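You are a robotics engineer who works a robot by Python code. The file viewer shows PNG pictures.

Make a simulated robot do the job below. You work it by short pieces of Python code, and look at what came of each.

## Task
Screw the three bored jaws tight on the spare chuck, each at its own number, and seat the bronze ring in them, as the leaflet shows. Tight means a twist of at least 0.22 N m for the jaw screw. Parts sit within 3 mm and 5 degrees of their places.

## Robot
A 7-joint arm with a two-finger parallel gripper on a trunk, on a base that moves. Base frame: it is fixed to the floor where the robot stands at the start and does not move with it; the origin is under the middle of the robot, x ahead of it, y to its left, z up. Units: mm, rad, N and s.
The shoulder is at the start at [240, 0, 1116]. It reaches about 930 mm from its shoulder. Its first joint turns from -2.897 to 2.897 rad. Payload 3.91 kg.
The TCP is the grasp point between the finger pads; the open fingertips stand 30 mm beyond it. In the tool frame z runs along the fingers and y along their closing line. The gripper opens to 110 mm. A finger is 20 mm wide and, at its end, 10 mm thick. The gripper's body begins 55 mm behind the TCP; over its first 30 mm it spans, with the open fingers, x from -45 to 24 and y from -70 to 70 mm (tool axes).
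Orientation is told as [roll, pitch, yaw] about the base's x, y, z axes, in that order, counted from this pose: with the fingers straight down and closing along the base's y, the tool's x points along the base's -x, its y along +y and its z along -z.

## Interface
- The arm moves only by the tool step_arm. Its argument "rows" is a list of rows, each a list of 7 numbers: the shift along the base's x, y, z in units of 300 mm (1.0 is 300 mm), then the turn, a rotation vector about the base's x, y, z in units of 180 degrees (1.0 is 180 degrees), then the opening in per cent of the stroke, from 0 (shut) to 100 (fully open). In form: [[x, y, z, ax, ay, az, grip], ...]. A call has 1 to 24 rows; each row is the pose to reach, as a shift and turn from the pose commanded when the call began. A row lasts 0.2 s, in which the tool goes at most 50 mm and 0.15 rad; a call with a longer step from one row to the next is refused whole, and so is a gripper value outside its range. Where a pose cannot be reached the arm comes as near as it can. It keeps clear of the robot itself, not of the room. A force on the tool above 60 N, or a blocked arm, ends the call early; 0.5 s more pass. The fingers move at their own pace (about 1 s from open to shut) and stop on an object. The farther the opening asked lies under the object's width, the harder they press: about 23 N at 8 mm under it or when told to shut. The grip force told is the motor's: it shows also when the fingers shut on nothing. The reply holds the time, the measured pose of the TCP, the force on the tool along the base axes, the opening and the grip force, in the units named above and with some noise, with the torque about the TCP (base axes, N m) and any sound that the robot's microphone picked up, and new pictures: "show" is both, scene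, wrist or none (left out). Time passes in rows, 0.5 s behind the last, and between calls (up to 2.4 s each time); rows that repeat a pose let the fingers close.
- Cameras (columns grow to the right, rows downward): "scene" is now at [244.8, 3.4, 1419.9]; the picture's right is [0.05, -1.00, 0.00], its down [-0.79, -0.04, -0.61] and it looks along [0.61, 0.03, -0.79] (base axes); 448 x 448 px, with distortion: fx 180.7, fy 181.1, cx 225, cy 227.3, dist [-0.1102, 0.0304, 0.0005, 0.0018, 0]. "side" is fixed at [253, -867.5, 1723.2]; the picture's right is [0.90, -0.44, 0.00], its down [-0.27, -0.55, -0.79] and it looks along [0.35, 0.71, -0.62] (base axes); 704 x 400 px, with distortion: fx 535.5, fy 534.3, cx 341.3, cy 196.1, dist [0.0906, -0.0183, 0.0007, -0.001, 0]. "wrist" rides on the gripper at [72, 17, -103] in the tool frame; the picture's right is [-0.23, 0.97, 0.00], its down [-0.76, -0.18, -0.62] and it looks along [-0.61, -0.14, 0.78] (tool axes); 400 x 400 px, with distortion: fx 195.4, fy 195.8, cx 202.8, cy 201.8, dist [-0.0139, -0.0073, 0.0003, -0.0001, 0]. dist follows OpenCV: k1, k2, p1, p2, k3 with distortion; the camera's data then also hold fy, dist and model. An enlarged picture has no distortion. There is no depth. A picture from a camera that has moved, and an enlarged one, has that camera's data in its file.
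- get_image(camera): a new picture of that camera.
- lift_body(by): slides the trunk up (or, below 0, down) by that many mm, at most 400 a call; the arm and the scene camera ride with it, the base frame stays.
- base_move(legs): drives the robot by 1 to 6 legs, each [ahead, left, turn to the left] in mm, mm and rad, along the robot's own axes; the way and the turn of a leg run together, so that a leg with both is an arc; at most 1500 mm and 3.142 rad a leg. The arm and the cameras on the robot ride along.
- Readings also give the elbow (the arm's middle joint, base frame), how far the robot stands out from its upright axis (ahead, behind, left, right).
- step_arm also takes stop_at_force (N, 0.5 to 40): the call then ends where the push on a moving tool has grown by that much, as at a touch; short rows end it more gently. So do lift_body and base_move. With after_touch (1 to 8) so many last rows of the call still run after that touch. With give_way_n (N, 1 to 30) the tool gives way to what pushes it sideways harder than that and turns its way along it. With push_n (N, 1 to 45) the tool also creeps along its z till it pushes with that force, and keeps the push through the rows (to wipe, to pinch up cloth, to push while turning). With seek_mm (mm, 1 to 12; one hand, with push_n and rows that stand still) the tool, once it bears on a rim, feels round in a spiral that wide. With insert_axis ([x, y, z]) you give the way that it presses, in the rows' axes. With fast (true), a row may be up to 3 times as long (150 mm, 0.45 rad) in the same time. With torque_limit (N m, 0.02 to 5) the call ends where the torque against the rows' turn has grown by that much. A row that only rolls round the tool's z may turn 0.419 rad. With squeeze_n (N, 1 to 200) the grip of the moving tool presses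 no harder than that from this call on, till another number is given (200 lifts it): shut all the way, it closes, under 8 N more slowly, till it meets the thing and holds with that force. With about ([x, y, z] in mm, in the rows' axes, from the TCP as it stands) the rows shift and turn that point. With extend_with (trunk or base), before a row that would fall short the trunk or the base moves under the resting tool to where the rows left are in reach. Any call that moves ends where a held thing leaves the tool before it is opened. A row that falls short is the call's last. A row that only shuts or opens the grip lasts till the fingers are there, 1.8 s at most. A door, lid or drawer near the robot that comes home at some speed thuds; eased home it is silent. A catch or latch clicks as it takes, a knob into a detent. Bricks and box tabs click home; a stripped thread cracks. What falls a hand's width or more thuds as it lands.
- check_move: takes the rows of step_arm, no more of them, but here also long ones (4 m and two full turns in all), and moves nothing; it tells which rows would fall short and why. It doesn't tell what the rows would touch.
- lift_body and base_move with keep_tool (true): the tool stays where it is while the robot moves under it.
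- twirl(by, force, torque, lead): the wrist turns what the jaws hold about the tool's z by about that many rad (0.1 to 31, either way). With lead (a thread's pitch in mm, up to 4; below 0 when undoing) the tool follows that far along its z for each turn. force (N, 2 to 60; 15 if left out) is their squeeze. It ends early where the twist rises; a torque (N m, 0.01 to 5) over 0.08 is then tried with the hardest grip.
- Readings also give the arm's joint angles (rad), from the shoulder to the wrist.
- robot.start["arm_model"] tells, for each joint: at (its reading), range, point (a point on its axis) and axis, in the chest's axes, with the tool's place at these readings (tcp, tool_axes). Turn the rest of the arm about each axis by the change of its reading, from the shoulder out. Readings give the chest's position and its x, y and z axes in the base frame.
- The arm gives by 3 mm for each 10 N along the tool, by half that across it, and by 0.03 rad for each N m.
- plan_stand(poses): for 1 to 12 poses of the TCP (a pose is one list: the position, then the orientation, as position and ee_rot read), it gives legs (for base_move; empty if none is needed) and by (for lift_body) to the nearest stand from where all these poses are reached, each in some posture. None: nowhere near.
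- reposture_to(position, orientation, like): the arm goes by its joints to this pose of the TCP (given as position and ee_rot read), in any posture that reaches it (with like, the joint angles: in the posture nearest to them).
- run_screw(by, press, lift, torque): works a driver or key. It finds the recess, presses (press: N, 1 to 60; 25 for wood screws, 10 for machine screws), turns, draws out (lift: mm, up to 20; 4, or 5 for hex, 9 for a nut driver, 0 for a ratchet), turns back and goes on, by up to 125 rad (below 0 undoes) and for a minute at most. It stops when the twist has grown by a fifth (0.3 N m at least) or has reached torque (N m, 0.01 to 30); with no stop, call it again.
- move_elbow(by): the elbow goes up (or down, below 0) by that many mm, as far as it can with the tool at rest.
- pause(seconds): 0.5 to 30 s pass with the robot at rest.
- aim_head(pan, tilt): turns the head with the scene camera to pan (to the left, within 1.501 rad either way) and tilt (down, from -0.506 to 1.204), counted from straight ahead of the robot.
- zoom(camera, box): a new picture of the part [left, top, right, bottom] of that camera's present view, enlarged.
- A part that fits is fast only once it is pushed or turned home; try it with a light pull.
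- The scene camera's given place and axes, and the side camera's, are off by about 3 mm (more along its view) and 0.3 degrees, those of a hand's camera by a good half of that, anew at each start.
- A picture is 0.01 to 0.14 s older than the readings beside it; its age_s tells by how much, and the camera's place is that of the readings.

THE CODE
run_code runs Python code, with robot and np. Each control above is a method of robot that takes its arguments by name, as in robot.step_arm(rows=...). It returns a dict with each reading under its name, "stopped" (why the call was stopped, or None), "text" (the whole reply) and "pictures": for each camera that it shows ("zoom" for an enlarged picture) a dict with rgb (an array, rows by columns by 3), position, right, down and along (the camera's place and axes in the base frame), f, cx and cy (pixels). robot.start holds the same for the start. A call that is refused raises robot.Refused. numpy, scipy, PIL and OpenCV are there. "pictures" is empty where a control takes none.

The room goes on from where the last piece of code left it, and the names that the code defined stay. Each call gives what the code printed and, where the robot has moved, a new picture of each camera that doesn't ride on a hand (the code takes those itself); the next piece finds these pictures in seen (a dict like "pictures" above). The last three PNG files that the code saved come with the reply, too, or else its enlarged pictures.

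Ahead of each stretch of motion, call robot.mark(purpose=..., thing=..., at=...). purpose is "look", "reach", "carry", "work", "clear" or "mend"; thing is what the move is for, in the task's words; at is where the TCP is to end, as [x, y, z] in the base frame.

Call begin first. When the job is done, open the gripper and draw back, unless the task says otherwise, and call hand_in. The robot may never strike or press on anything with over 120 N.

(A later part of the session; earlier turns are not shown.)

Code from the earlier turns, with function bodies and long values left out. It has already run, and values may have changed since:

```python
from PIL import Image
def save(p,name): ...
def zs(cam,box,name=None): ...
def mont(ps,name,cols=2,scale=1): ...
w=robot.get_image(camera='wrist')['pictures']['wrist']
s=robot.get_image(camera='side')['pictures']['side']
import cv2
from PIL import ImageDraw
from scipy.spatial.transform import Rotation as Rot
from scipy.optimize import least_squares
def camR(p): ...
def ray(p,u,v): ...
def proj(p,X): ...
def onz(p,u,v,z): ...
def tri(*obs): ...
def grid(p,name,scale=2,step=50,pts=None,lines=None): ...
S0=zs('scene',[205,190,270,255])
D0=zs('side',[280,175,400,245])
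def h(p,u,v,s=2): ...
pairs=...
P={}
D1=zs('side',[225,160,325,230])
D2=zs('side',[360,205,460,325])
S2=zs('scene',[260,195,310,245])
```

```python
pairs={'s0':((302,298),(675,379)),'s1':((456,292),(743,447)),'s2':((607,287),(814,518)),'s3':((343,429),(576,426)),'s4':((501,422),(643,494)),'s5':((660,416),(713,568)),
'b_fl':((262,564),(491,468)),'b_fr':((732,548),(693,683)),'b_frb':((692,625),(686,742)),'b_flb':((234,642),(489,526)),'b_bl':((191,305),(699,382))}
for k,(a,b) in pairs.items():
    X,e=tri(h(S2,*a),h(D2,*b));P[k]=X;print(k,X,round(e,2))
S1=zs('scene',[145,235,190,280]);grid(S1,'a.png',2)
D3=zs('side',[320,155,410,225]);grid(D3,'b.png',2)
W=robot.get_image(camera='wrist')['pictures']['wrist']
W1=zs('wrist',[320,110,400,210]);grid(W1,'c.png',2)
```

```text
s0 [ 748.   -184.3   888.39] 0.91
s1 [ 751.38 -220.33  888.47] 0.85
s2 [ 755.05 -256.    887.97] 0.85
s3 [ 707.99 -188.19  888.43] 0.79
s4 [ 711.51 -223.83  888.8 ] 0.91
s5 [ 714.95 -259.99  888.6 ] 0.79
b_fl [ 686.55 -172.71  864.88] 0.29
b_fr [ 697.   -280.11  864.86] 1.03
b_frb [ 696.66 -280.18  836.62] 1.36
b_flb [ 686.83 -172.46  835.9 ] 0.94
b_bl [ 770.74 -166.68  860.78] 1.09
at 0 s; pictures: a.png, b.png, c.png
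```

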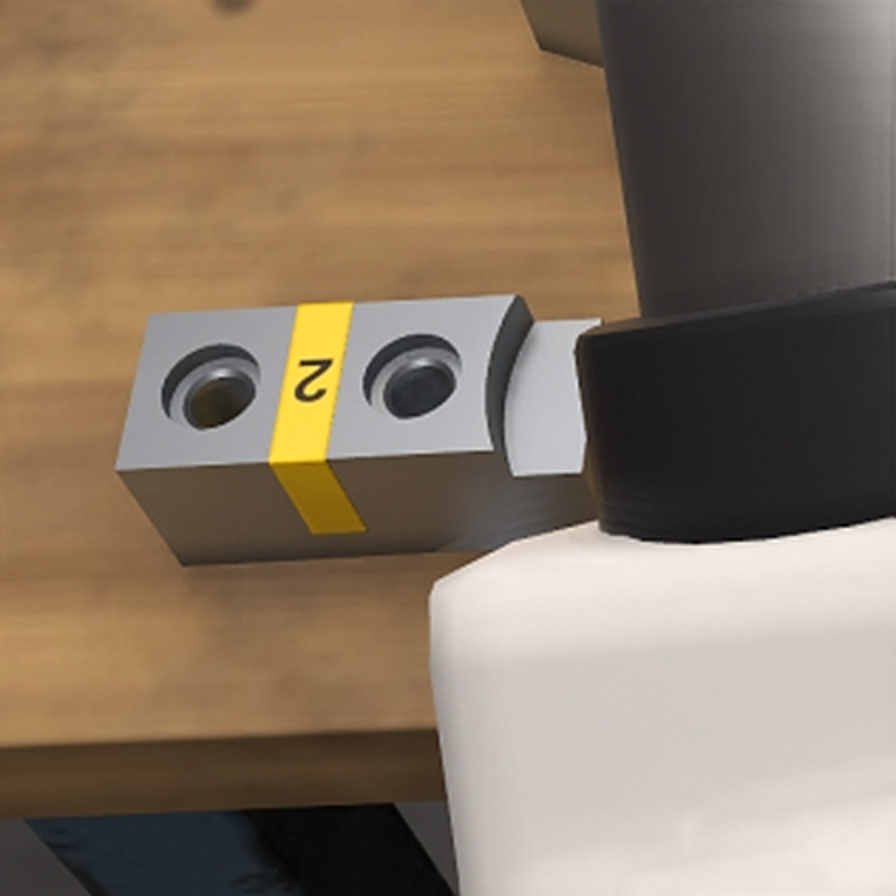

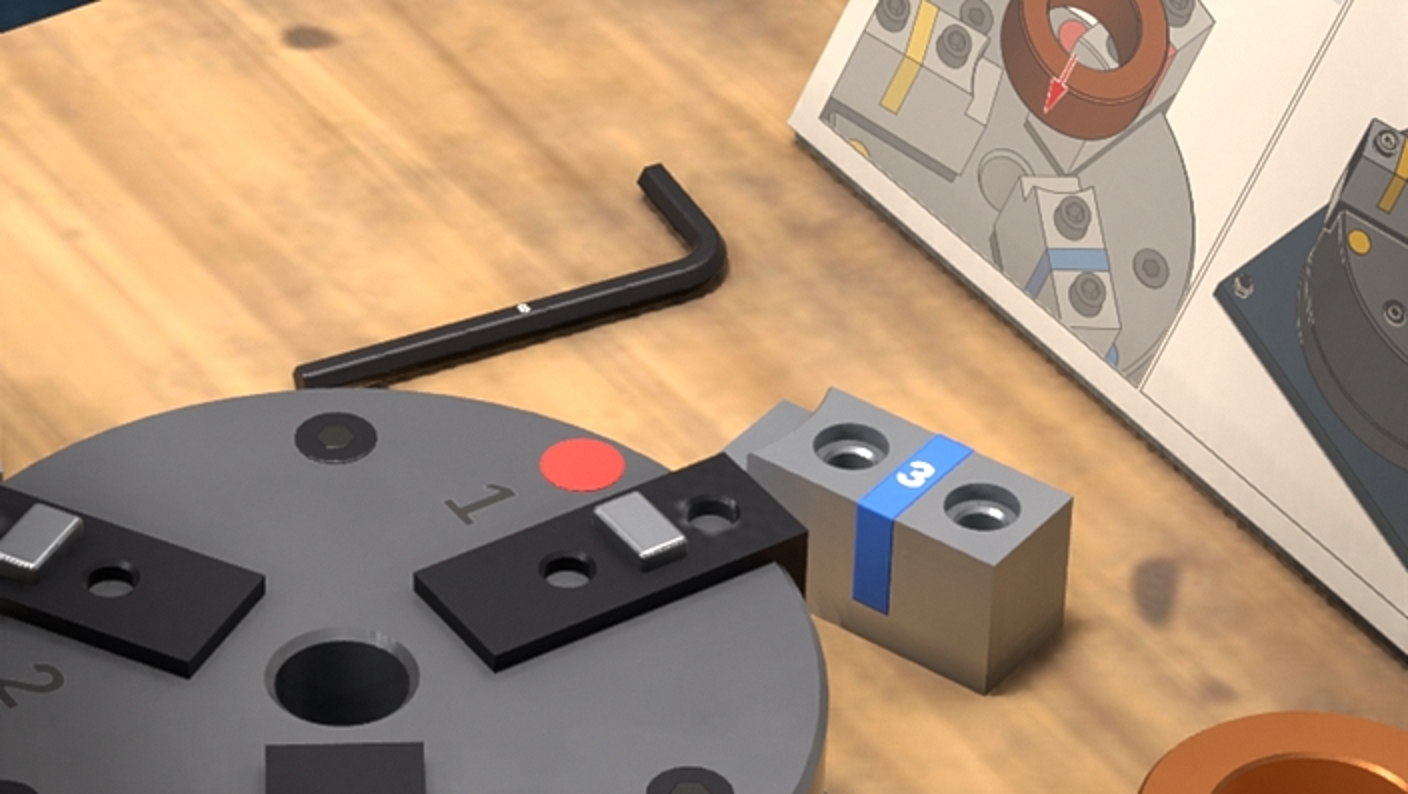

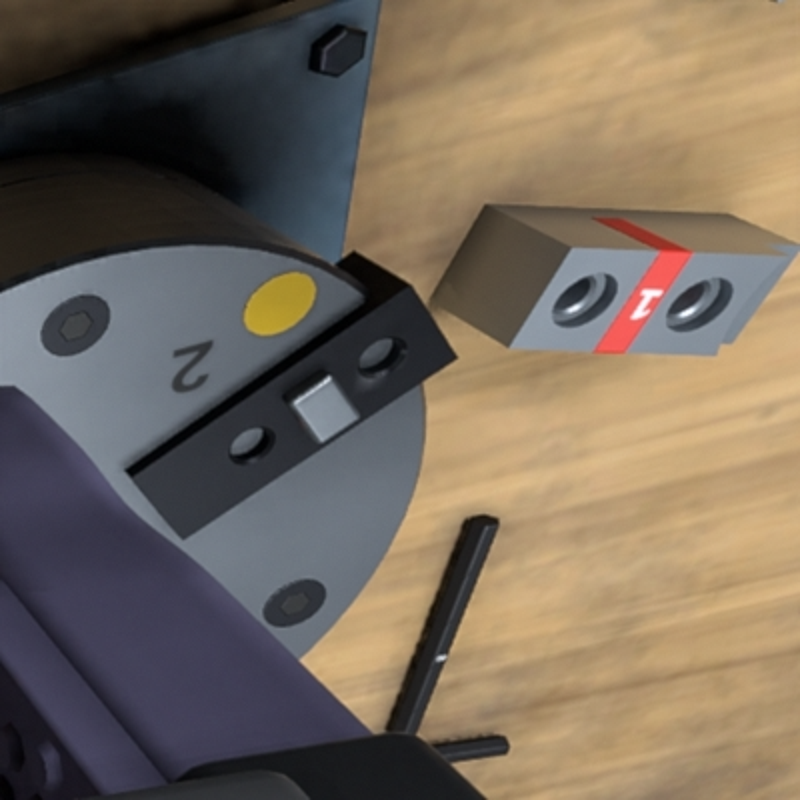

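```python
mont([zs('side',b) for b in ([385,145,420,185],[415,160,450,200],[505,138,540,163],[470,145,510,185])],'a.png')
mont([zs('scene',b) for b in ([216,162,240,180],[259,131,274,146],[152,247,172,262],[214,191,232,206])],'b.png',scale=1.5)
zb=835
for k,(a,b) in {'j1_out':((585,298),(939,387)),'j1_in':((699,304),(920,294)),'j1_c1':((511,347),(1016,416)),'j1_c2':((570,247),(877,431)),'m2_h1':((251,444),(1127,521)),'m2_h2':((382,356),(980,471)),'yellow':((280,304),(940,591))}.items():
    X,e=tri(h(W1,*a),h(D1,*b));P[k]=X;print(k,X,round(e,2))
for k,q in {'j1_out':(939,387),'j1_in':(920,294),'c1':(1016,416),'c2':(877,431),'c3':(842,262),'c4':(980,246)}.items(): print(k,onz(*h(D1,*q),873))
for k,q in {'m2_h1':(1127,521),'m2_h2':(980,471)}.items(): print(k,onz(*h(D1,*q),925.3))
for k,q in {'j2_out':(211,386),'j2_in':(412,376),'c1':(116,471),'c2':(150,314),'c3':(517,294),'c4':(492,450)}.items(): print(k,onz(*h(S1,*q),873))
print('j2 corner',tri(h(S1,116,471),h(D1,302,272)),tri(h(S1,184,565),h(D1,319,400)))
print('j3 bottom',onz(*h(D3,986,693),835),onz(*h(D3,986,693),833),onz(*h(D3,993,566),873))
for q in [(298,375),(524,307),(720,250),(651,172)]: print('key',onz(*h(D3,*q),841))
```

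```text
j1_out [631.58 154.97 881.98] 0.3
j1_in [640.53 187.67 883.36] 0.33
j1_c1 [643.47 138.13 881.75] 0.68
j1_c2 [611.86 143.23 884.49] 0.3
m2_h1 [626.18  34.23 932.62] 0.25
m2_h2 [605.58  63.31 932.53] 0.38
yellow [584.82  34.93 929.15] 0.81
j1_out [635.33 165.54 873.  ]
j1_in [645.   200.26 873.  ]
c1 [646.87 147.8  873.  ]
c2 [616.48 156.74 873.  ]
c3 [633.37 220.01 873.  ]
c4 [664.89 211.41 873.  ]
m2_h1 [629.39  42.31 925.3 ]
m2_h2 [608.42  71.4  925.3 ]
j2_out [536.33 261.47 873.  ]
j2_in [540.02 225.61 873.  ]
c1 [518.66 273.47 873.  ]
c2 [550.6  276.97 873.  ]
c3 [557.86 210.54 873.  ]
c4 [525.83 207.55 873.  ]
j2 corner (array([518.84, 273.74, 872.31]), np.float64(0.1479813542200354)) (array([518.66, 273.56, 834.67]), np.float64(0.449354487757919))
j3 bottom [832.66  19.   835.  ] [833.97  21.   833.  ] [831.58  18.27 873.  ]
key [740.68 189.25 841.  ]
key [801.96 189.52 841.  ]
key [856.21 189.04 841.  ]
key [856.61 226.15 841.  ]
at 0 s; pictures: a.png, b.png
```

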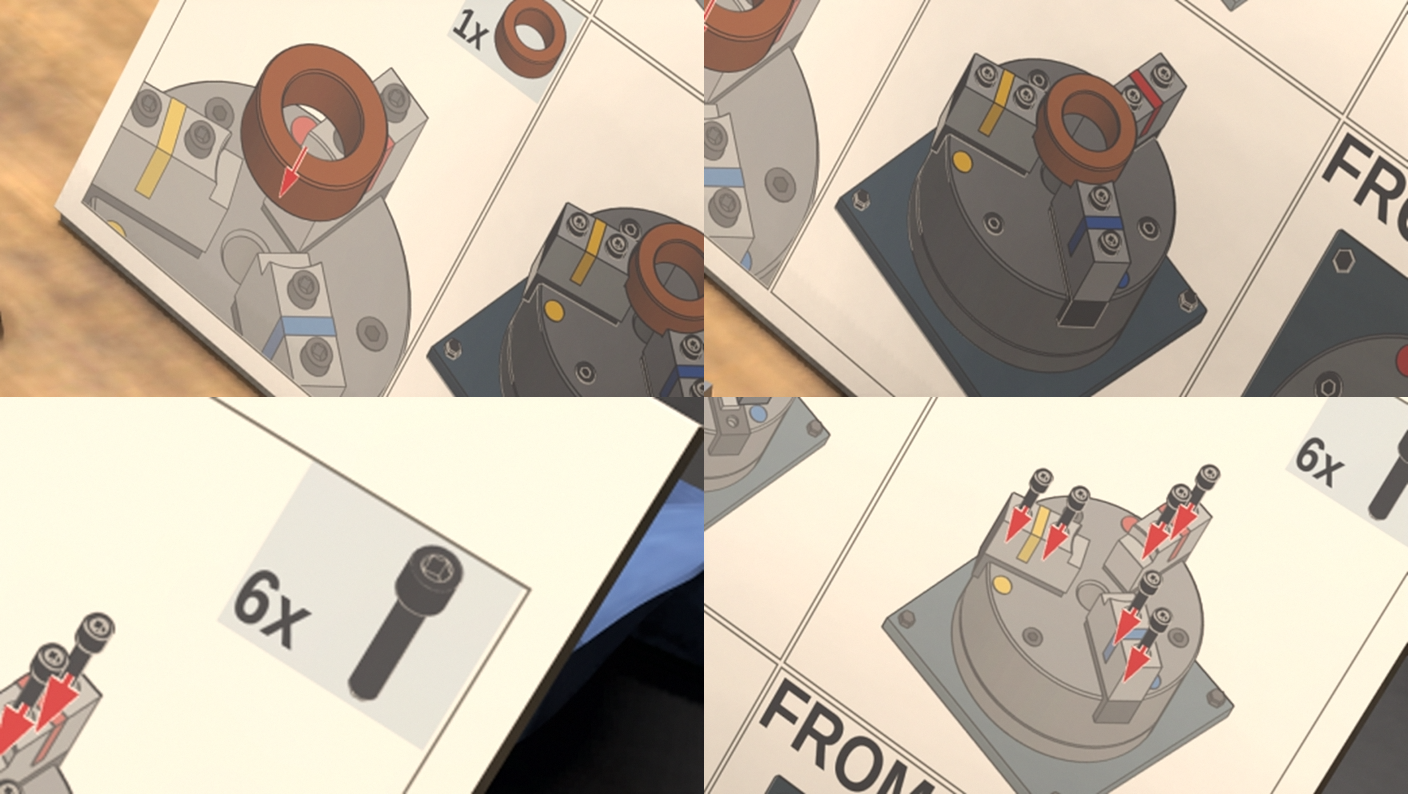

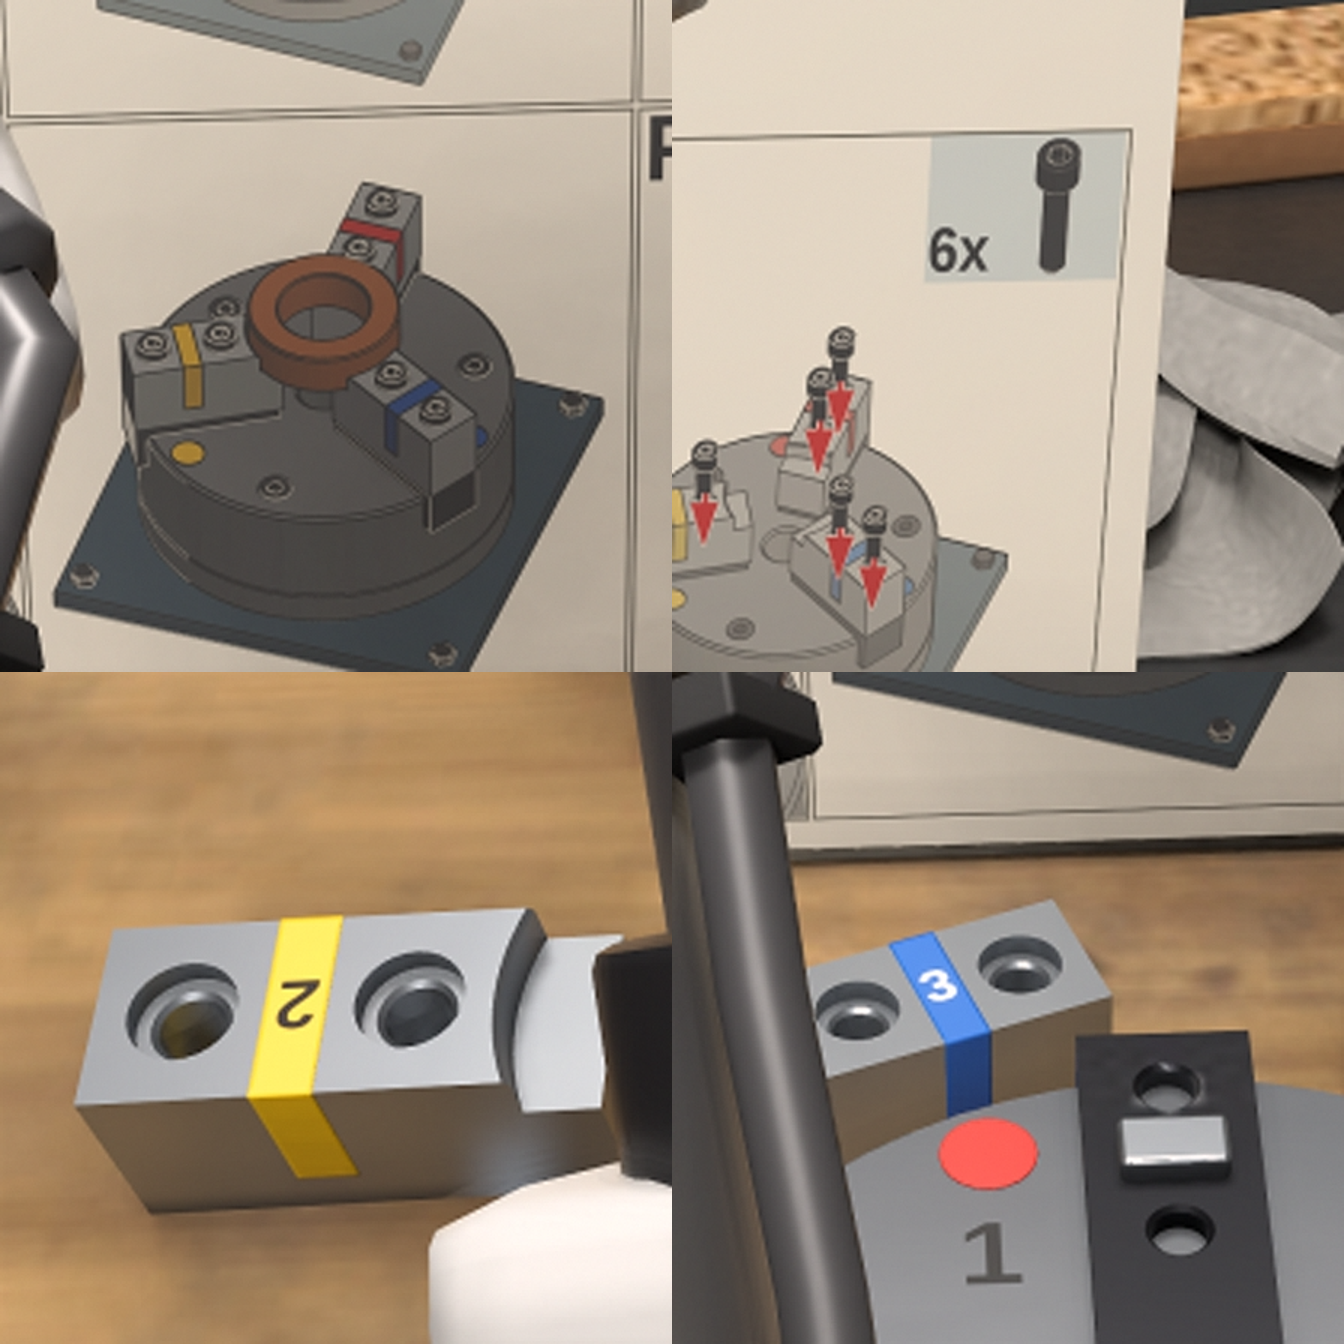

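```python
R0=np.diag([-1.,1,-1])
def Rof(rpy): return Rot.from_euler('xyz',rpy).as_matrix()@R0
def Ryaw(deg): return Rof([0,0,np.radians(deg)])
st={'p':np.array(robot.start['position'],float),'R':Rof(robot.start['ee_rot']),'g':100.,'last':robot.start}
st['R']=Ryaw(0)
def row(p,R,g,p0=None,Rb=None):
    p0=st['p'] if p0 is None else p0; Rb=st['R'] if Rb is None else Rb
    return list((np.array(p)-p0)/300)+list(Rot.from_matrix(R@Rb.T).as_rotvec()/np.pi)+[float(g)]
def chk(poses):
    r=robot.check_move(rows=[row(p,Ryaw(y),50) for p,y in poses]);print(r['text']);return r
r=chk([([640,-100,1120],-30),([831,54,1000],-64.5),([831,54,880],-64.5),([831,54,1020],-64.5),([630,-69,1020],-114.8),([630,-69,970],-114.8)])
print(r.keys())
r=chk([([640,-100,1120],60),([831,54,1000],115.5),([831,54,880],115.5),([831,54,1020],115.5),([630,-69,1020],65.2),([630,-69,970],65.2)])
# leaflet and ring
D4=robot.get_image(camera='side')['pictures']['side']
print('leaflet bottom',onz(*h(D3,790,135),835),onz(*h(D2,1128,318),835))
Sx=zs('scene',[200,115,285,200])
Dx=zs('side',[500,120,570,160]);grid(Dx,'a.png',1);grid(Sx,'b.png',1)
print(tri(h(S0,593,102),h(D2,768,155)))
```

```text
would fall short: row 2, 3, 4, 5, 6 (row 2: joint 7 at its end (1 is at the shoulder); short by 134.0 mm and 0.297 rad; another posture of the arm reaches the last pose; with extend_with the robot looks for a place from which the rows are in reach)
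dict_keys(['stopped', 'text', 'would fall short', 'pictures'])
every row is in reach
leaflet bottom [900.24 232.24 835.  ] [ 941.93 -185.83  835.  ]
(array([859.27, -74.19, 855.81]), np.float64(0.8121524329223923))
at 0 s; pictures: scene, side, a.png, b.png
```

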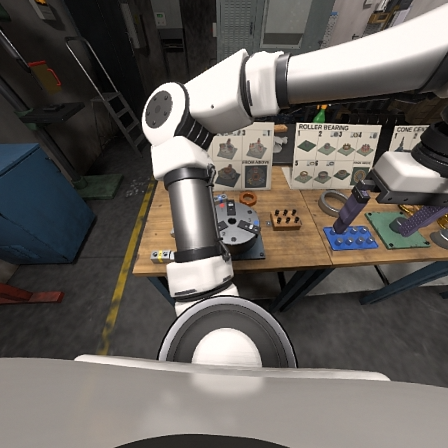

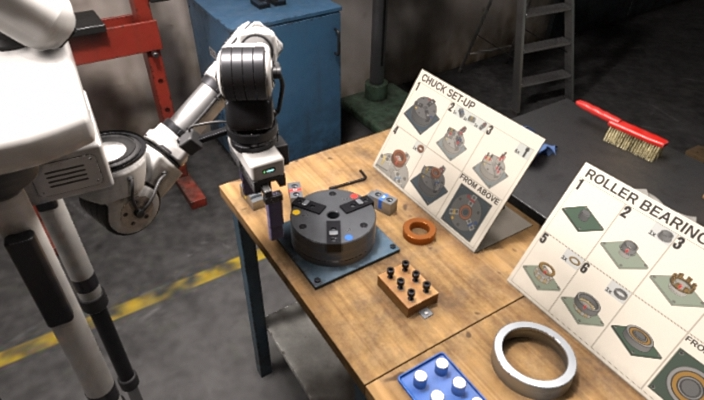

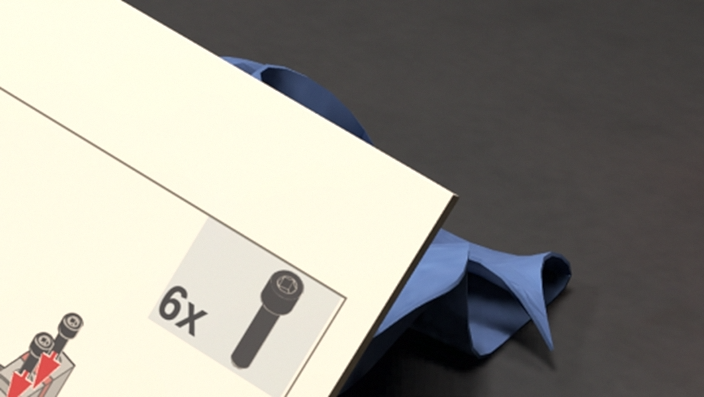

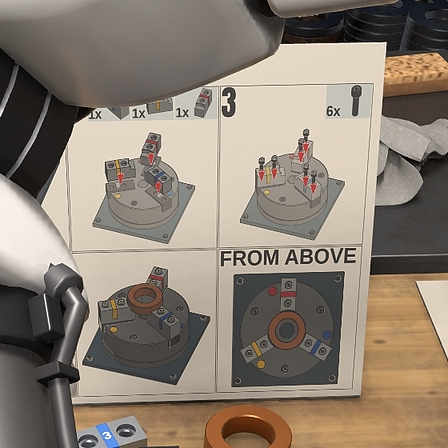

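```python
print('leaflet top right',tri((Dx,453,196),(Sx,386,43)))
def maxyaw(p,ys):
    for y in ys:
        n=4
        poses=[(st['p']+(np.array(p)-st['p'])*k/n,90*k/n) for k in range(1,n+1)]
        m=max(1,int(abs(y-90)/60)+1)
        poses+=[(p,90+(y-90)*k/m) for k in range(1,m+1)]
        r=robot.check_move(rows=[row(q,Ryaw(a),50) for q,a in poses]);print(p,y,r['text'][:150])
maxyaw([660,0,990],[-60,-30,-10,5,185,240,270])
maxyaw([640,183,880],[-30,0,74,254])
maxyaw([538,243,880],[0,96,276])
maxyaw([730,-220,900],[-60,-30,0,90,180])
```

```text
leaflet top right (array([1086.61, -174.3 , 1099.77]), np.float64(1.6955293912662468))
[660, 0, 990] -60 would fall short: row 7 (row 7: joint 7 at its end (1 is at the shoulder); short by 1.0 mm and 0.122 rad; another posture of the arm reaches the last 
[660, 0, 990] -30 every row is in reach
[660, 0, 990] -10 every row is in reach
[660, 0, 990] 5 every row is in reach
[660, 0, 990] 185 would fall short: row 6 (row 6: joint 7 at its end (1 is at the shoulder); short by 2.0 mm and 2.129 rad; another posture of the arm reaches the last 
[660, 0, 990] 240 would fall short: row 6, 7 (row 6: joint 7 at its end (1 is at the shoulder); short by 0.0 mm and 2.042 rad; another posture of the arm reaches the la
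[660, 0, 990] 270 would fall short: row 7, 8 (row 7: joint 7 at its end (1 is at the shoulder); short by 0.0 mm and 1.431 rad; another posture of the arm reaches the la
[640, 183, 880] -30 would fall short: row 7 (row 7: joint 7 at its end (1 is at the shoulder); short by 0.0 mm and 0.07 rad; another posture of the arm reaches the last p
[640, 183, 880] 0 every row is in reach
[640, 183, 880] 74 every row is in reach
[640, 183, 880] 254 would fall short: row 6, 7 (row 6: joint 7 at its end (1 is at the shoulder); short by 2.0 mm and 2.339 rad; another posture of the arm reaches the la
[538, 243, 880] 0 every row is in reach
[538, 243, 880] 96 every row is in reach
[538, 243, 880] 276 would fall short: row 6, 7, 8 (row 6: joint 7 at its end (1 is at the shoulder); short by 2.0 mm and 2.81 rad; another posture of the arm reaches the 
[730, -220, 900] -60 every row is in reach
[730, -220, 900] -30 every row is in reach
[730, -220, 900] 0 every row is in reach
[730, -220, 900] 90 every row is in reach
[730, -220, 900] 180 every row is in reach
at 0 s; pictures: scene, side
```

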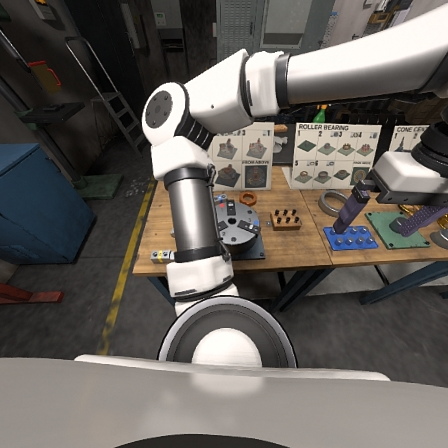

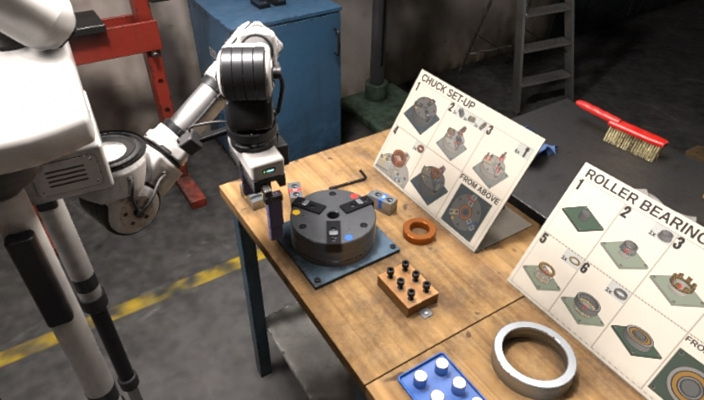

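```python
st['yaw']=0.
def brief(r):
    ks=['clock','position','ee_rot','force','wrist_torque','gripper_width','grip_force']
    print(' | '.join(f"{k}:{r.get(k)}" for k in ks),'| stopped:',r.get('stopped'))
    extra={k:v for k,v in r.items() if k not in ks+['stopped','text','pictures','joint angles','elbow','trunk travel left (down, up)','robot x, y, heading','stands out','chest position','chest axes','head pan, tilt']}
    if extra: print('   ',extra)
def path(wps,v=42,w=0.135,rad=40,nmin=2):
    # waypoints: (x,y,z,yaw_deg,grip); corners rounded, eased at both ends
    Q=[np.r_[st['p'],st['yaw'],st['g']]]+[np.array(q,float) for q in wps]
    D=[Q[0]]
    for i in range(1,len(Q)-1):
        a,b,c=Q[i-1],Q[i],Q[i+1]
        la=np.linalg.norm(b[:3]-a[:3]);lc=np.linalg.norm(c[:3]-b[:3])
        ta=min(.5,rad/max(la,1e-6));tc=min(.5,rad/max(lc,1e-6))
        A=b+(a-b)*ta;C=b+(c-b)*tc
        for t in np.linspace(0,1,12): D.append((1-t)**2*A+2*t*(1-t)*b+t*t*C)
    D.append(Q[-1]);D=np.array(D)
    ds=np.maximum(np.linalg.norm(np.diff(D[:,:3],axis=0),axis=1)/v,np.abs(np.radians(np.diff(D[:,3])))/w)+1e-9
    s=np.r_[0,np.cumsum(ds)];L=s[-1]
    n=max(nmin,int(np.ceil(L+1.3)))
    wt=np.ones(n)
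    if n>=3: wt[0]=.55;wt[-1]=.35
    if n>=5: wt[-2]=.8
    t=np.cumsum(wt)/wt.sum()*L
    return np.array([np.interp(t,s,D[:,k]) for k in range(5)]).T
def send(Q,**kw):
    rows=[list((q[:3]-st['p'])/300)+[0,0,(q[3]-st['yaw'])/180,float(np.clip(q[4],0,100))] for q in np.array(Q,float)]
    r=robot.step_arm(rows=rows,**kw);st['last']=r
    q=np.array(Q[-1],float)
    st['g']=q[4]
    if r['stopped'] is None and not any(k in kw for k in('push_n','give_way_n','seek_mm')):
        st['p']=q[:3].copy();st['yaw']=q[3]
    else: sync(r)
    brief(r);return r
def sync(r):
    st['p']=np.array(r['position'],float)
    y=np.degrees(r['ee_rot'][2]);st['yaw']=y+360*np.round((st['yaw']-y)/360)
def go(*wps,v=42,w=0.135,rad=40,nmin=2,**kw):
    Q=path(wps,v,w,rad,nmin)
    for i in range(0,len(Q),24):
        r=send(Q[i:i+24],**kw)
        if r['stopped']: break
    return r
robot.mark(purpose='reach',thing='jaw 3',at=[831.8,53.7,882])
r=go((800,30,1030,108,52),(831.8,53.7,945,115.5,52),rad=60)
print(r['joint angles'],r['elbow'],r['chest position'])
W=robot.get_image(camera='wrist')['pictures']['wrist'];grid(W,'a.png',2)
```

```text
clock:4.1 | position:[833.8, 55.1, 944.5] | ee_rot:[0.003, 0.002, 2.017] | force:[0.2, -0.1, -0.6] | wrist_torque:[-0.01, 0.01, 0.03] | gripper_width:58.1 | grip_force:0.0 | stopped: None
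    {"joints allow a turn about the tool's z of": [2.443, -3.665]}
[-0.792, 1.703, 1.641, 1.398, 1.424, 1.524, 0.527] [517.3, 228.0, 1160.5] [139.8, 0.9, 1114.3]
at 4 s; pictures: scene, side, a.png
```

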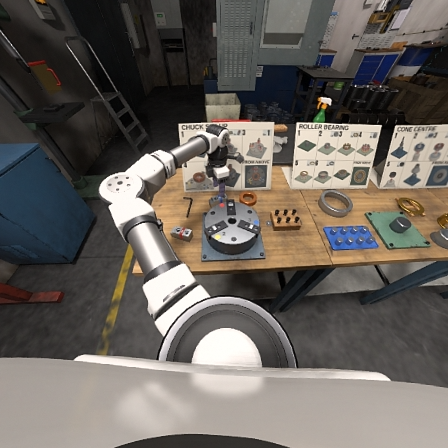

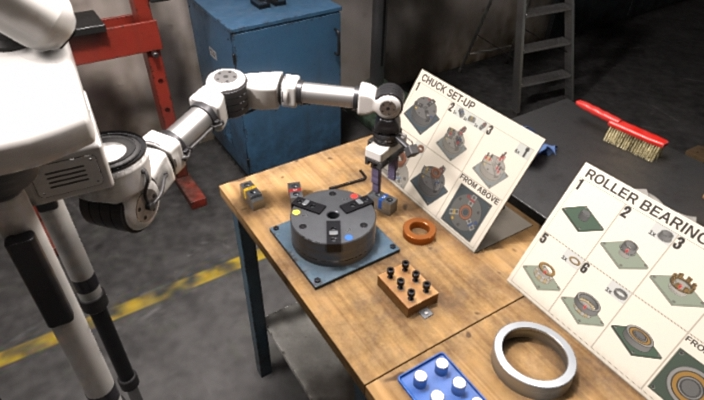

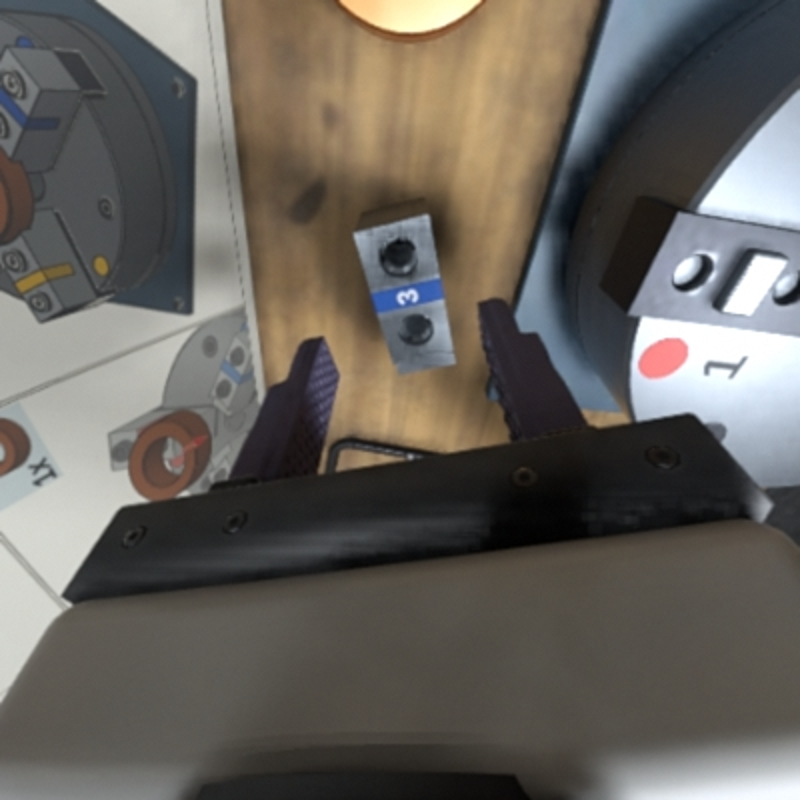

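```python
r=robot.get_image(camera='wrist');print(r['text']);print(r.keys())
def fing(p,R,wd,tip=30):
    L=[]
    for s in (1,-1):
        y0=s*wd/2;y1=s*(wd/2+10)
        L.append([p+R@np.array(q) for q in [(-10,y0,tip),(10,y0,tip),(10,y1,tip),(-10,y1,tip),(-10,y0,tip)]])
        for x in (-10,10): L.append([p+R@np.array(q) for q in [(x,y0,tip),(x,y0,tip-30)]])
    return L
def circ(c,r,n=40): return [np.array(c)+r*np.array([np.cos(a),np.sin(a),0]) for a in np.linspace(0,2*np.pi,n)]
def jawl(m,ang):
    u=np.array([np.cos(np.radians(ang)),np.sin(np.radians(ang)),0]);v=np.array([-u[1],u[0],0]);m=np.array(m,float)
    return [[m+u*a+v*b for a,b in [(35,16),(-32,16),(-32,-16),(35,-16)]],circ(m+18*u,9),circ(m-18*u,9)]
def boxat(cam,X,half,asp=1):
    p=robot.get_image(camera=cam)['pictures'][cam];u,v=proj(p,X)[0]
    H,Wd=p['rgb'].shape[:2]
    hx=half*Wd/H;hy=half
    u=np.clip(u,hx,Wd-hx);v=np.clip(v,hy,H-hy)
    return [float(u-hx),float(v-hy),float(u+hx),float(v+hy)]
def zat(cam,X,half): return zs(cam,boxat(cam,X,half))
pp=np.array(st['last']['position']);RR=Rof(st['last']['ee_rot'])
L=fing(pp,RR,58.1)+jawl([831.8,53.7,873],115.5)
A1=zat('scene',[832,54,905],17);A2=zat('side',[832,54,905],26);A3=zat('wrist',[832,54,895],60)
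grid(A1,'a.png',2,lines=L);grid(A2,'b.png',2,lines=L);grid(A3,'c.png',2,lines=L)
print(A1['position'],A2['position'],A3['position'])
```

```text
taken
dict_keys(['stopped', 'text', 'taken', 'pictures'])
[ 244.7    3.4 1418.7] [ 253.  -867.5 1723.2] [ 849.4  -16.  1047.8]
at 4 s; pictures: a.png, b.png, c.png
```

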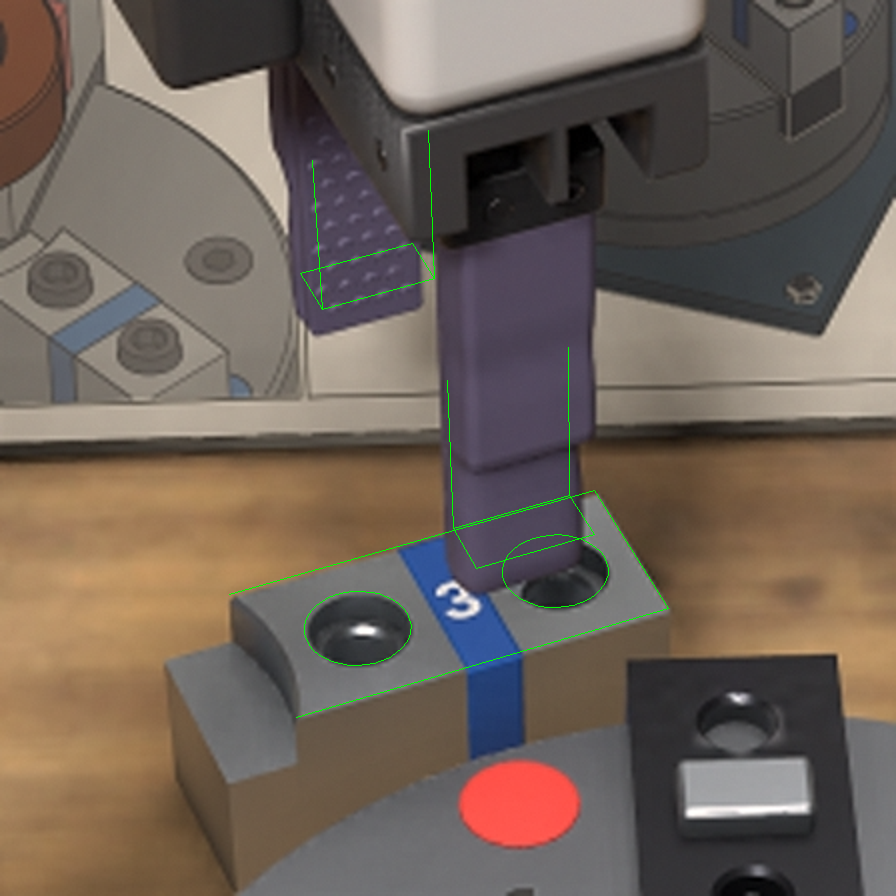

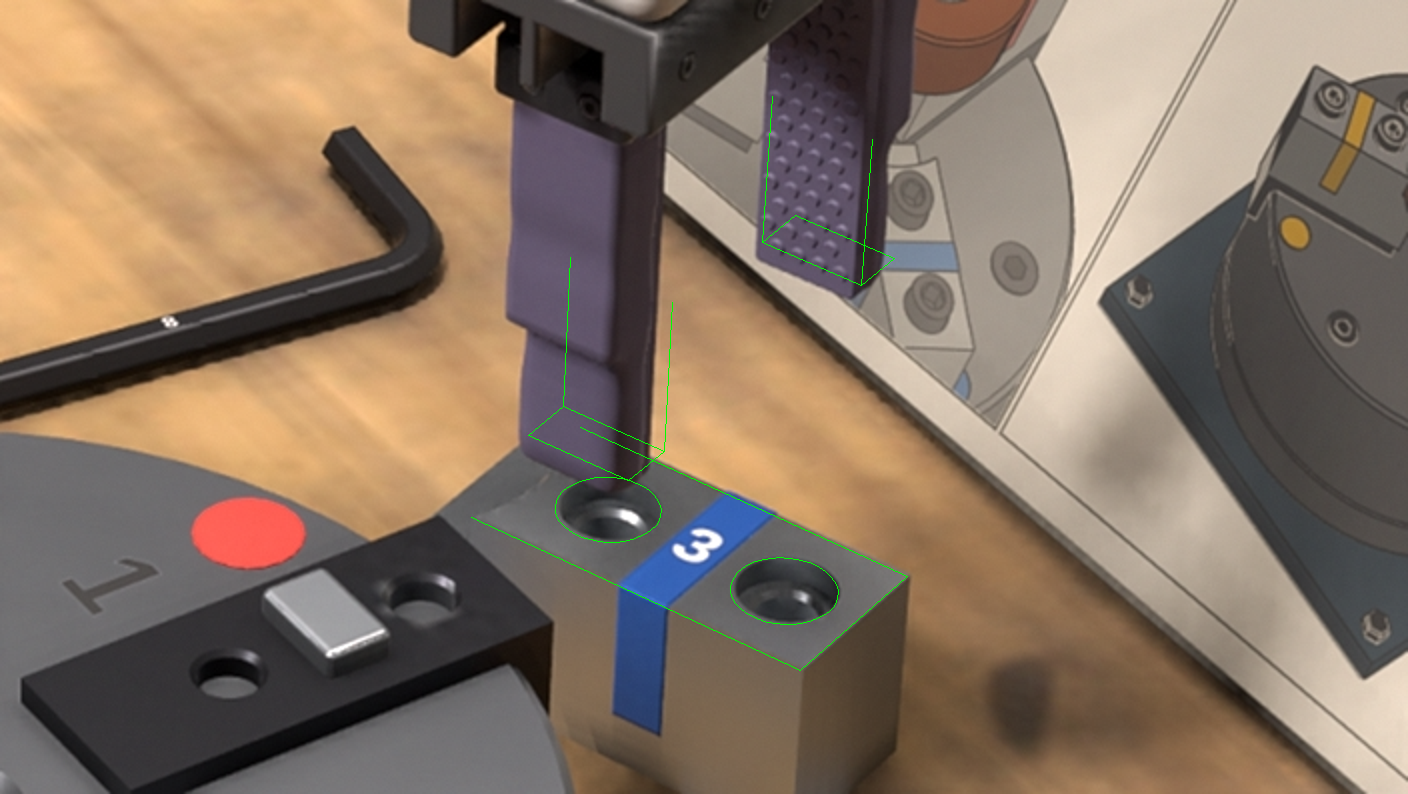

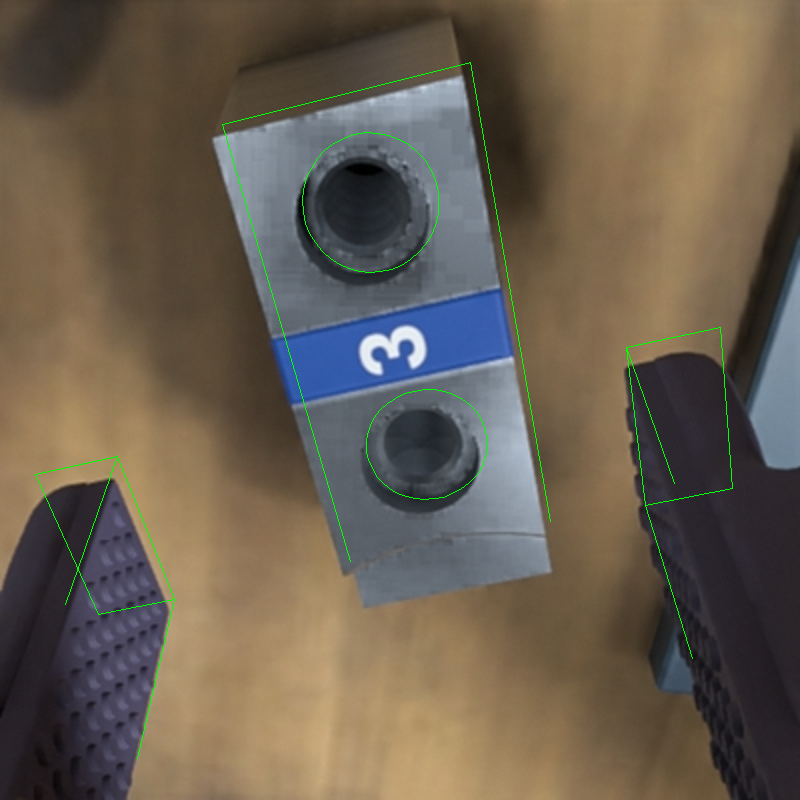

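```python
pose1=(pp.copy(),RR.copy())
for nm,a,b,loc in [('farA',(313,335),(756,258),(-10,-29,30)),('farB',(421,307),(853,298),(10,-29,30))]:
    X,e=tri(h(A1,*a),h(A2,*b));print(nm,X,e,RR.T@(X-pp))
B1=zs('wrist',[300,90,400,210]);grid(B1,'a.png',2,pts=[P['red'],P['m1_h1'],P['m1_h2'],P['m1_outL'],P['m1_outR']])
B2=zs('scene',[160,190,215,245]);grid(B2,'b.png',2)
B3=zs('side',[232,170,312,215]);grid(B3,'c.png',2)
```

```text
farA [855.53  78.41 909.6 ] 0.41531444807719153 [-11.72 -29.77  34.79]
farB [864.1   61.1  909.48] 0.7225578711807852 [  7.59 -30.02  34.95]
at 4 s; pictures: a.png, b.png, c.png
```

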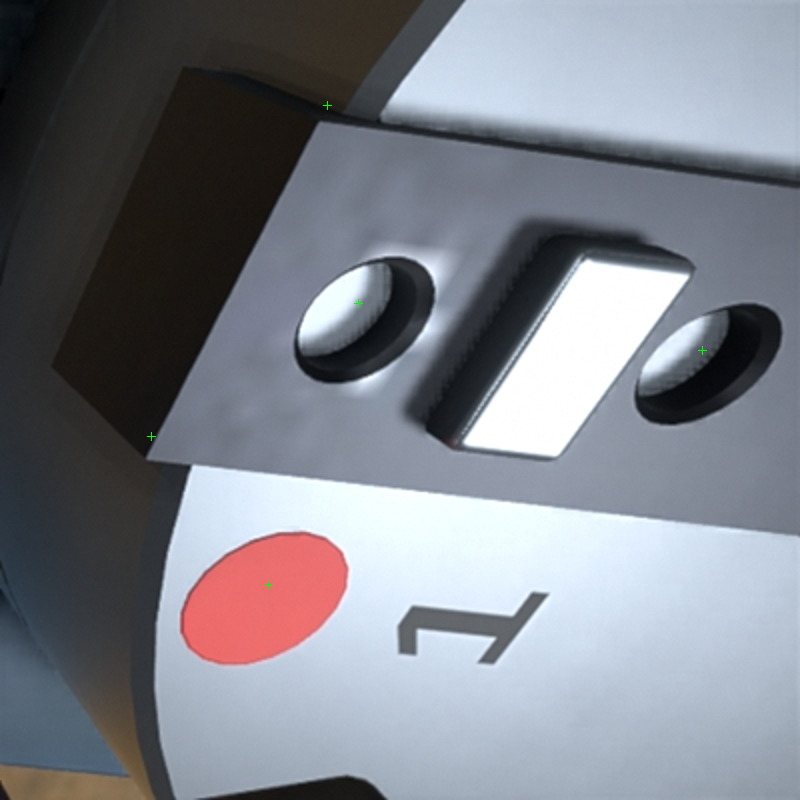

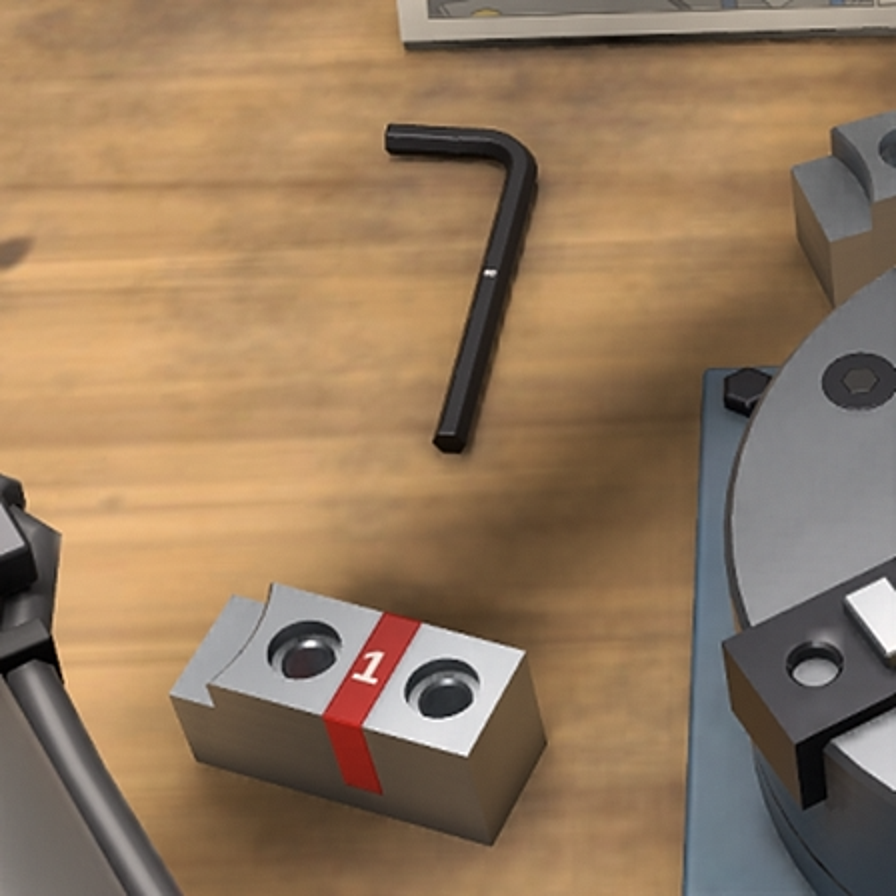

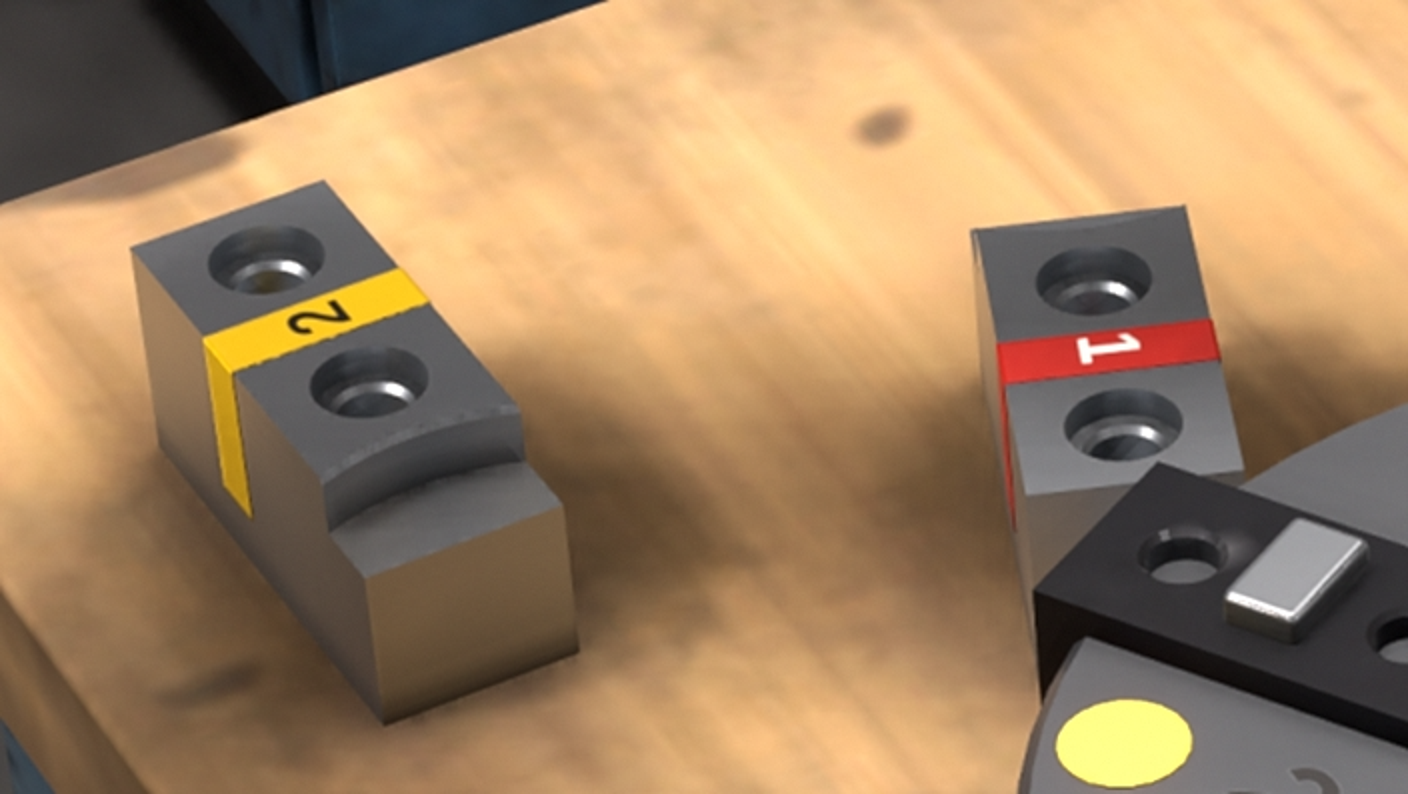

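```python
OBS=[];KN={}
def ob(cam,p,name,u,v,s=2,sig=None): OBS.append((cam,p,name,(u+.5)/s-.5,(v+.5)/s-.5,sig))
pr0={'red':((235,214),(864,237)),'blue':((702.5,449),(801,708)),'boltR':((613.5,306.5),(972,568.5)),'boltF':((393.5,678.5),(281.5,582)),
'centre':((371,427),(625,449)),
'm1_inL':((304,341),(696,348)),'m1_inR':((423,338),(778,429)),'m1_outL':((292,139),(1007,226)),'m1_outR':((402,136),(1090,303)),
'm3_a':((492,412),(706,516)),'m3_b':((440,496),(547,519)),'m1_h1':((357.5,263),(850,342)),'m1_h2':((349,170),(995,286)),'m3_h1':((566,491),(629,608)),'m3_h2':((699,543),(632,732)),
'm2_a':((252,421),(546,349)),'m2_b':((318,502),(471,437)),
'j3_h2':((254,93),(1264,279)),'j3_h1':((150,123),(1133,219)),'j3_c':((276,52),(1355,270)),'j3_d':((313,114),(1273,338))}
for k,(a,b) in pr0.items(): ob('scene',S0,k,*a);ob('side',D0,k,*b)
for k,(a,b) in pairs.items():
    if k!='b_bl': ob('scene',S2,k,*a);ob('side',D2,k,*b)
for k,(a,b) in {'j1_out':((442,688),(1123,425)),'j1_in':((304,649),(1094,280)),'j1_c1':((526,651),(1243,469)),'j1_c2':((469,755),(1028,494)),'j1_c4':((273,583),(1186,206)),'m2_h2':((814,664),(1184,555))}.items():
    ob('scene',B2,k,*a);ob('side',B3,k,*b)
for k,(a,b) in {'j2_out':((211,386),(266,260)),'j2_in':((412,376),(369,382)),'j2_c1':((116,471),(131,247)),'j2_c2':((150,314),(324,180))}.items():
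    ob('scene',S1,k,*a);ob('side',B3,k,*b)
ob('side',D0,'m2_h1',395,352);ob('side',D0,'yellow',207,421);ob('side',D0,'boltL',618,211);ob('scene',B2,'boltL',860,381)
for k,q in {'j1_out':(585,298),'j1_in':(699,304),'j1_c1':(511,347),'j1_c2':(570,247),'m2_h1':(251,444),'m2_h2':(382,356),'yellow':(280,304),'boltF':(75,325),'boltL':(294,603),'m2_a':(184,539)}.items(): ob('wrist',W1,k,*q,sig=1.0)
for k,q in {'j3_h2':(363,214),'j3_h1':(420,456),'j3_c':(213,138),'j3_d':(463,76)}.items(): ob('wrist',A3,k,*q)
for k,q in {'red':(264,598),'m1_h2':(365,319),'m1_h1':(708,363),'m1_outL':(146,460),'m1_outR':(320,121)}.items(): ob('wrist',B1,k,*q)
KN['fA']=pp+RR@np.array([-9.6,-29.05,30]);KN['fB']=pp+RR@np.array([9.6,-29.05,30]);KN['fC']=pp+RR@np.array([9.6,29.05,30])
ob('scene',A1,'fA',313,335,sig=.5);ob('side',A2,'fA',756,258,sig=.5);ob('scene',A1,'fB',421,307,sig=.5);ob('side',A2,'fB',853,298,sig=.5)
ob('wrist',A3,'fB',113,478,sig=.4);ob('wrist',A3,'fA',168,608,sig=.4);ob('wrist',A3,'fC',626,368,sig=.4)
CE={c:np.zeros(6) for c in('scene','side','wrist')}
def fix(p,cam,e=None):
    e=CE[cam] if e is None else e
    R=camR(p);q=dict(p);q['position']=np.array(p['position'])+R.T@e[:3]
    R2=Rot.from_rotvec(e[3:]*np.pi/180).as_matrix()@R
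    q['right'],q['down'],q['along']=R2;return q
def BA():
    names=sorted({o[2] for o in OBS if o[2] not in KN});cams=['scene','side','wrist']
    X0=[tri(*[(fix(o[1],o[0]),o[3],o[4]) for o in OBS if o[2]==n])[0] for n in names]
    x0=np.r_[np.concatenate([CE[c] for c in cams]),np.ravel(X0)]
    loc=[]
    for o in OBS:
        R=camR(o[1]);loc.append((R,np.array(o[1]['position'],float),R@ray(o[1],o[3],o[4])[1]))
    def res(x):
        out=[];Rs={c:Rot.from_rotvec(x[6*i+3:6*i+6]*np.pi/180).as_matrix() for i,c in enumerate(cams)}
        for o,(R,c0,d) in zip(OBS,loc):
            i=cams.index(o[0]);X=KN[o[2]] if o[2] in KN else x[18+3*names.index(o[2]):][:3]
            q=Rs[o[0]]@(R@(X-c0)-x[6*i:6*i+3]);e=q-d*q[2]/d[2]
            out+=list(e[:2]/(o[5] or .3))
        for i,c in enumerate(cams):
            k=.6 if c=='wrist' else 1
            out+=list(x[6*i:6*i+6]/(k*np.array([2,2,3.5,.2,.2,.2])))
        return np.array(out)
    s=least_squares(res,x0,loss='soft_l1')
    for i,c in enumerate(cams): CE[c]=s.x[6*i:6*i+6];print(c,CE[c])
    rr=res(s.x)[:2*len(OBS)].reshape(-1,2);print('rms',np.sqrt((rr**2).mean()))
    for o,e in zip(OBS,rr):
        if np.abs(e).max()>2: print('  out',o[0],o[2],e)
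    return {n:s.x[18+3*i:21+3*i] for i,n in enumerate(names)}
PB=BA()
for k,v in PB.items(): print(k,v)
```

```text
scene [ 0.93  0.48 -0.88 -0.33 -0.09  0.14]
side [ 0.43 -0.54  0.03 -0.07 -0.04 -0.08]
wrist [ 0.92 -1.41 -2.78  0.08 -0.02 -0.2 ]
rms 0.4475673021749614
  out wrist fC [-3.78 -0.09]
b_fl [ 687.05 -174.17  869.59]
b_flb [ 687.4  -173.98  840.92]
b_fr [ 697.49 -281.31  869.79]
b_frb [ 697.19 -281.41  841.8 ]
blue [657.9  -91.09 925.11]
boltF [581.84 -11.94 925.34]
boltL [694.75  67.56 925.  ]
boltR [707.22 -69.83 925.31]
centre [661.52  -4.71 924.8 ]
j1_c1 [647.44 144.95 878.14]
j1_c2 [617.05 153.21 878.2 ]
j1_c4 [665.72 209.38 877.13]
j1_in [645.81 197.55 877.75]
j1_out [636.03 162.96 877.67]
j2_c1 [519.27 269.89 877.64]
j2_c2 [551.   273.48 877.52]
j2_in [540.5  222.38 877.56]
j2_out [536.63 257.93 877.64]
j3_c [860.22  29.47 877.53]
j3_d [831.17  16.19 877.71]
j3_h1 [824.57  67.73 877.59]
j3_h2 [839.9   35.22 877.83]
m1_h1 [716.07   0.3  929.66]
m1_h2 [752.1    3.54 929.77]
m1_inL [687.07  13.9  928.9 ]
m1_inR [689.94 -17.82 929.13]
m1_outL [764.39  20.65 929.5 ]
m1_outR [767.17 -10.84 929.6 ]
m2_a [658.22  26.39 929.69]
m2_b [632.74   8.26 928.89]
m2_h1 [630.1   40.33 929.04]
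m2_h2 [608.83  69.59 929.38]
m3_a [664.43 -36.07 929.47]
m3_b [635.46 -22.66 929.62]
m3_h1 [638.32 -54.65 929.96]
m3_h2 [623.12 -87.45 930.06]
red [737.87  35.4  925.12]
s0 [ 748.43 -185.76  893.11]
s1 [ 751.77 -221.71  893.26]
s2 [ 755.41 -257.29  892.81]
s3 [ 708.5  -189.62  893.09]
s4 [ 711.99 -225.18  893.51]
s5 [ 715.39 -261.25  893.37]
yellow [587.87  40.98 925.62]
at 4 s; pictures: none, as the robot has not moved
```

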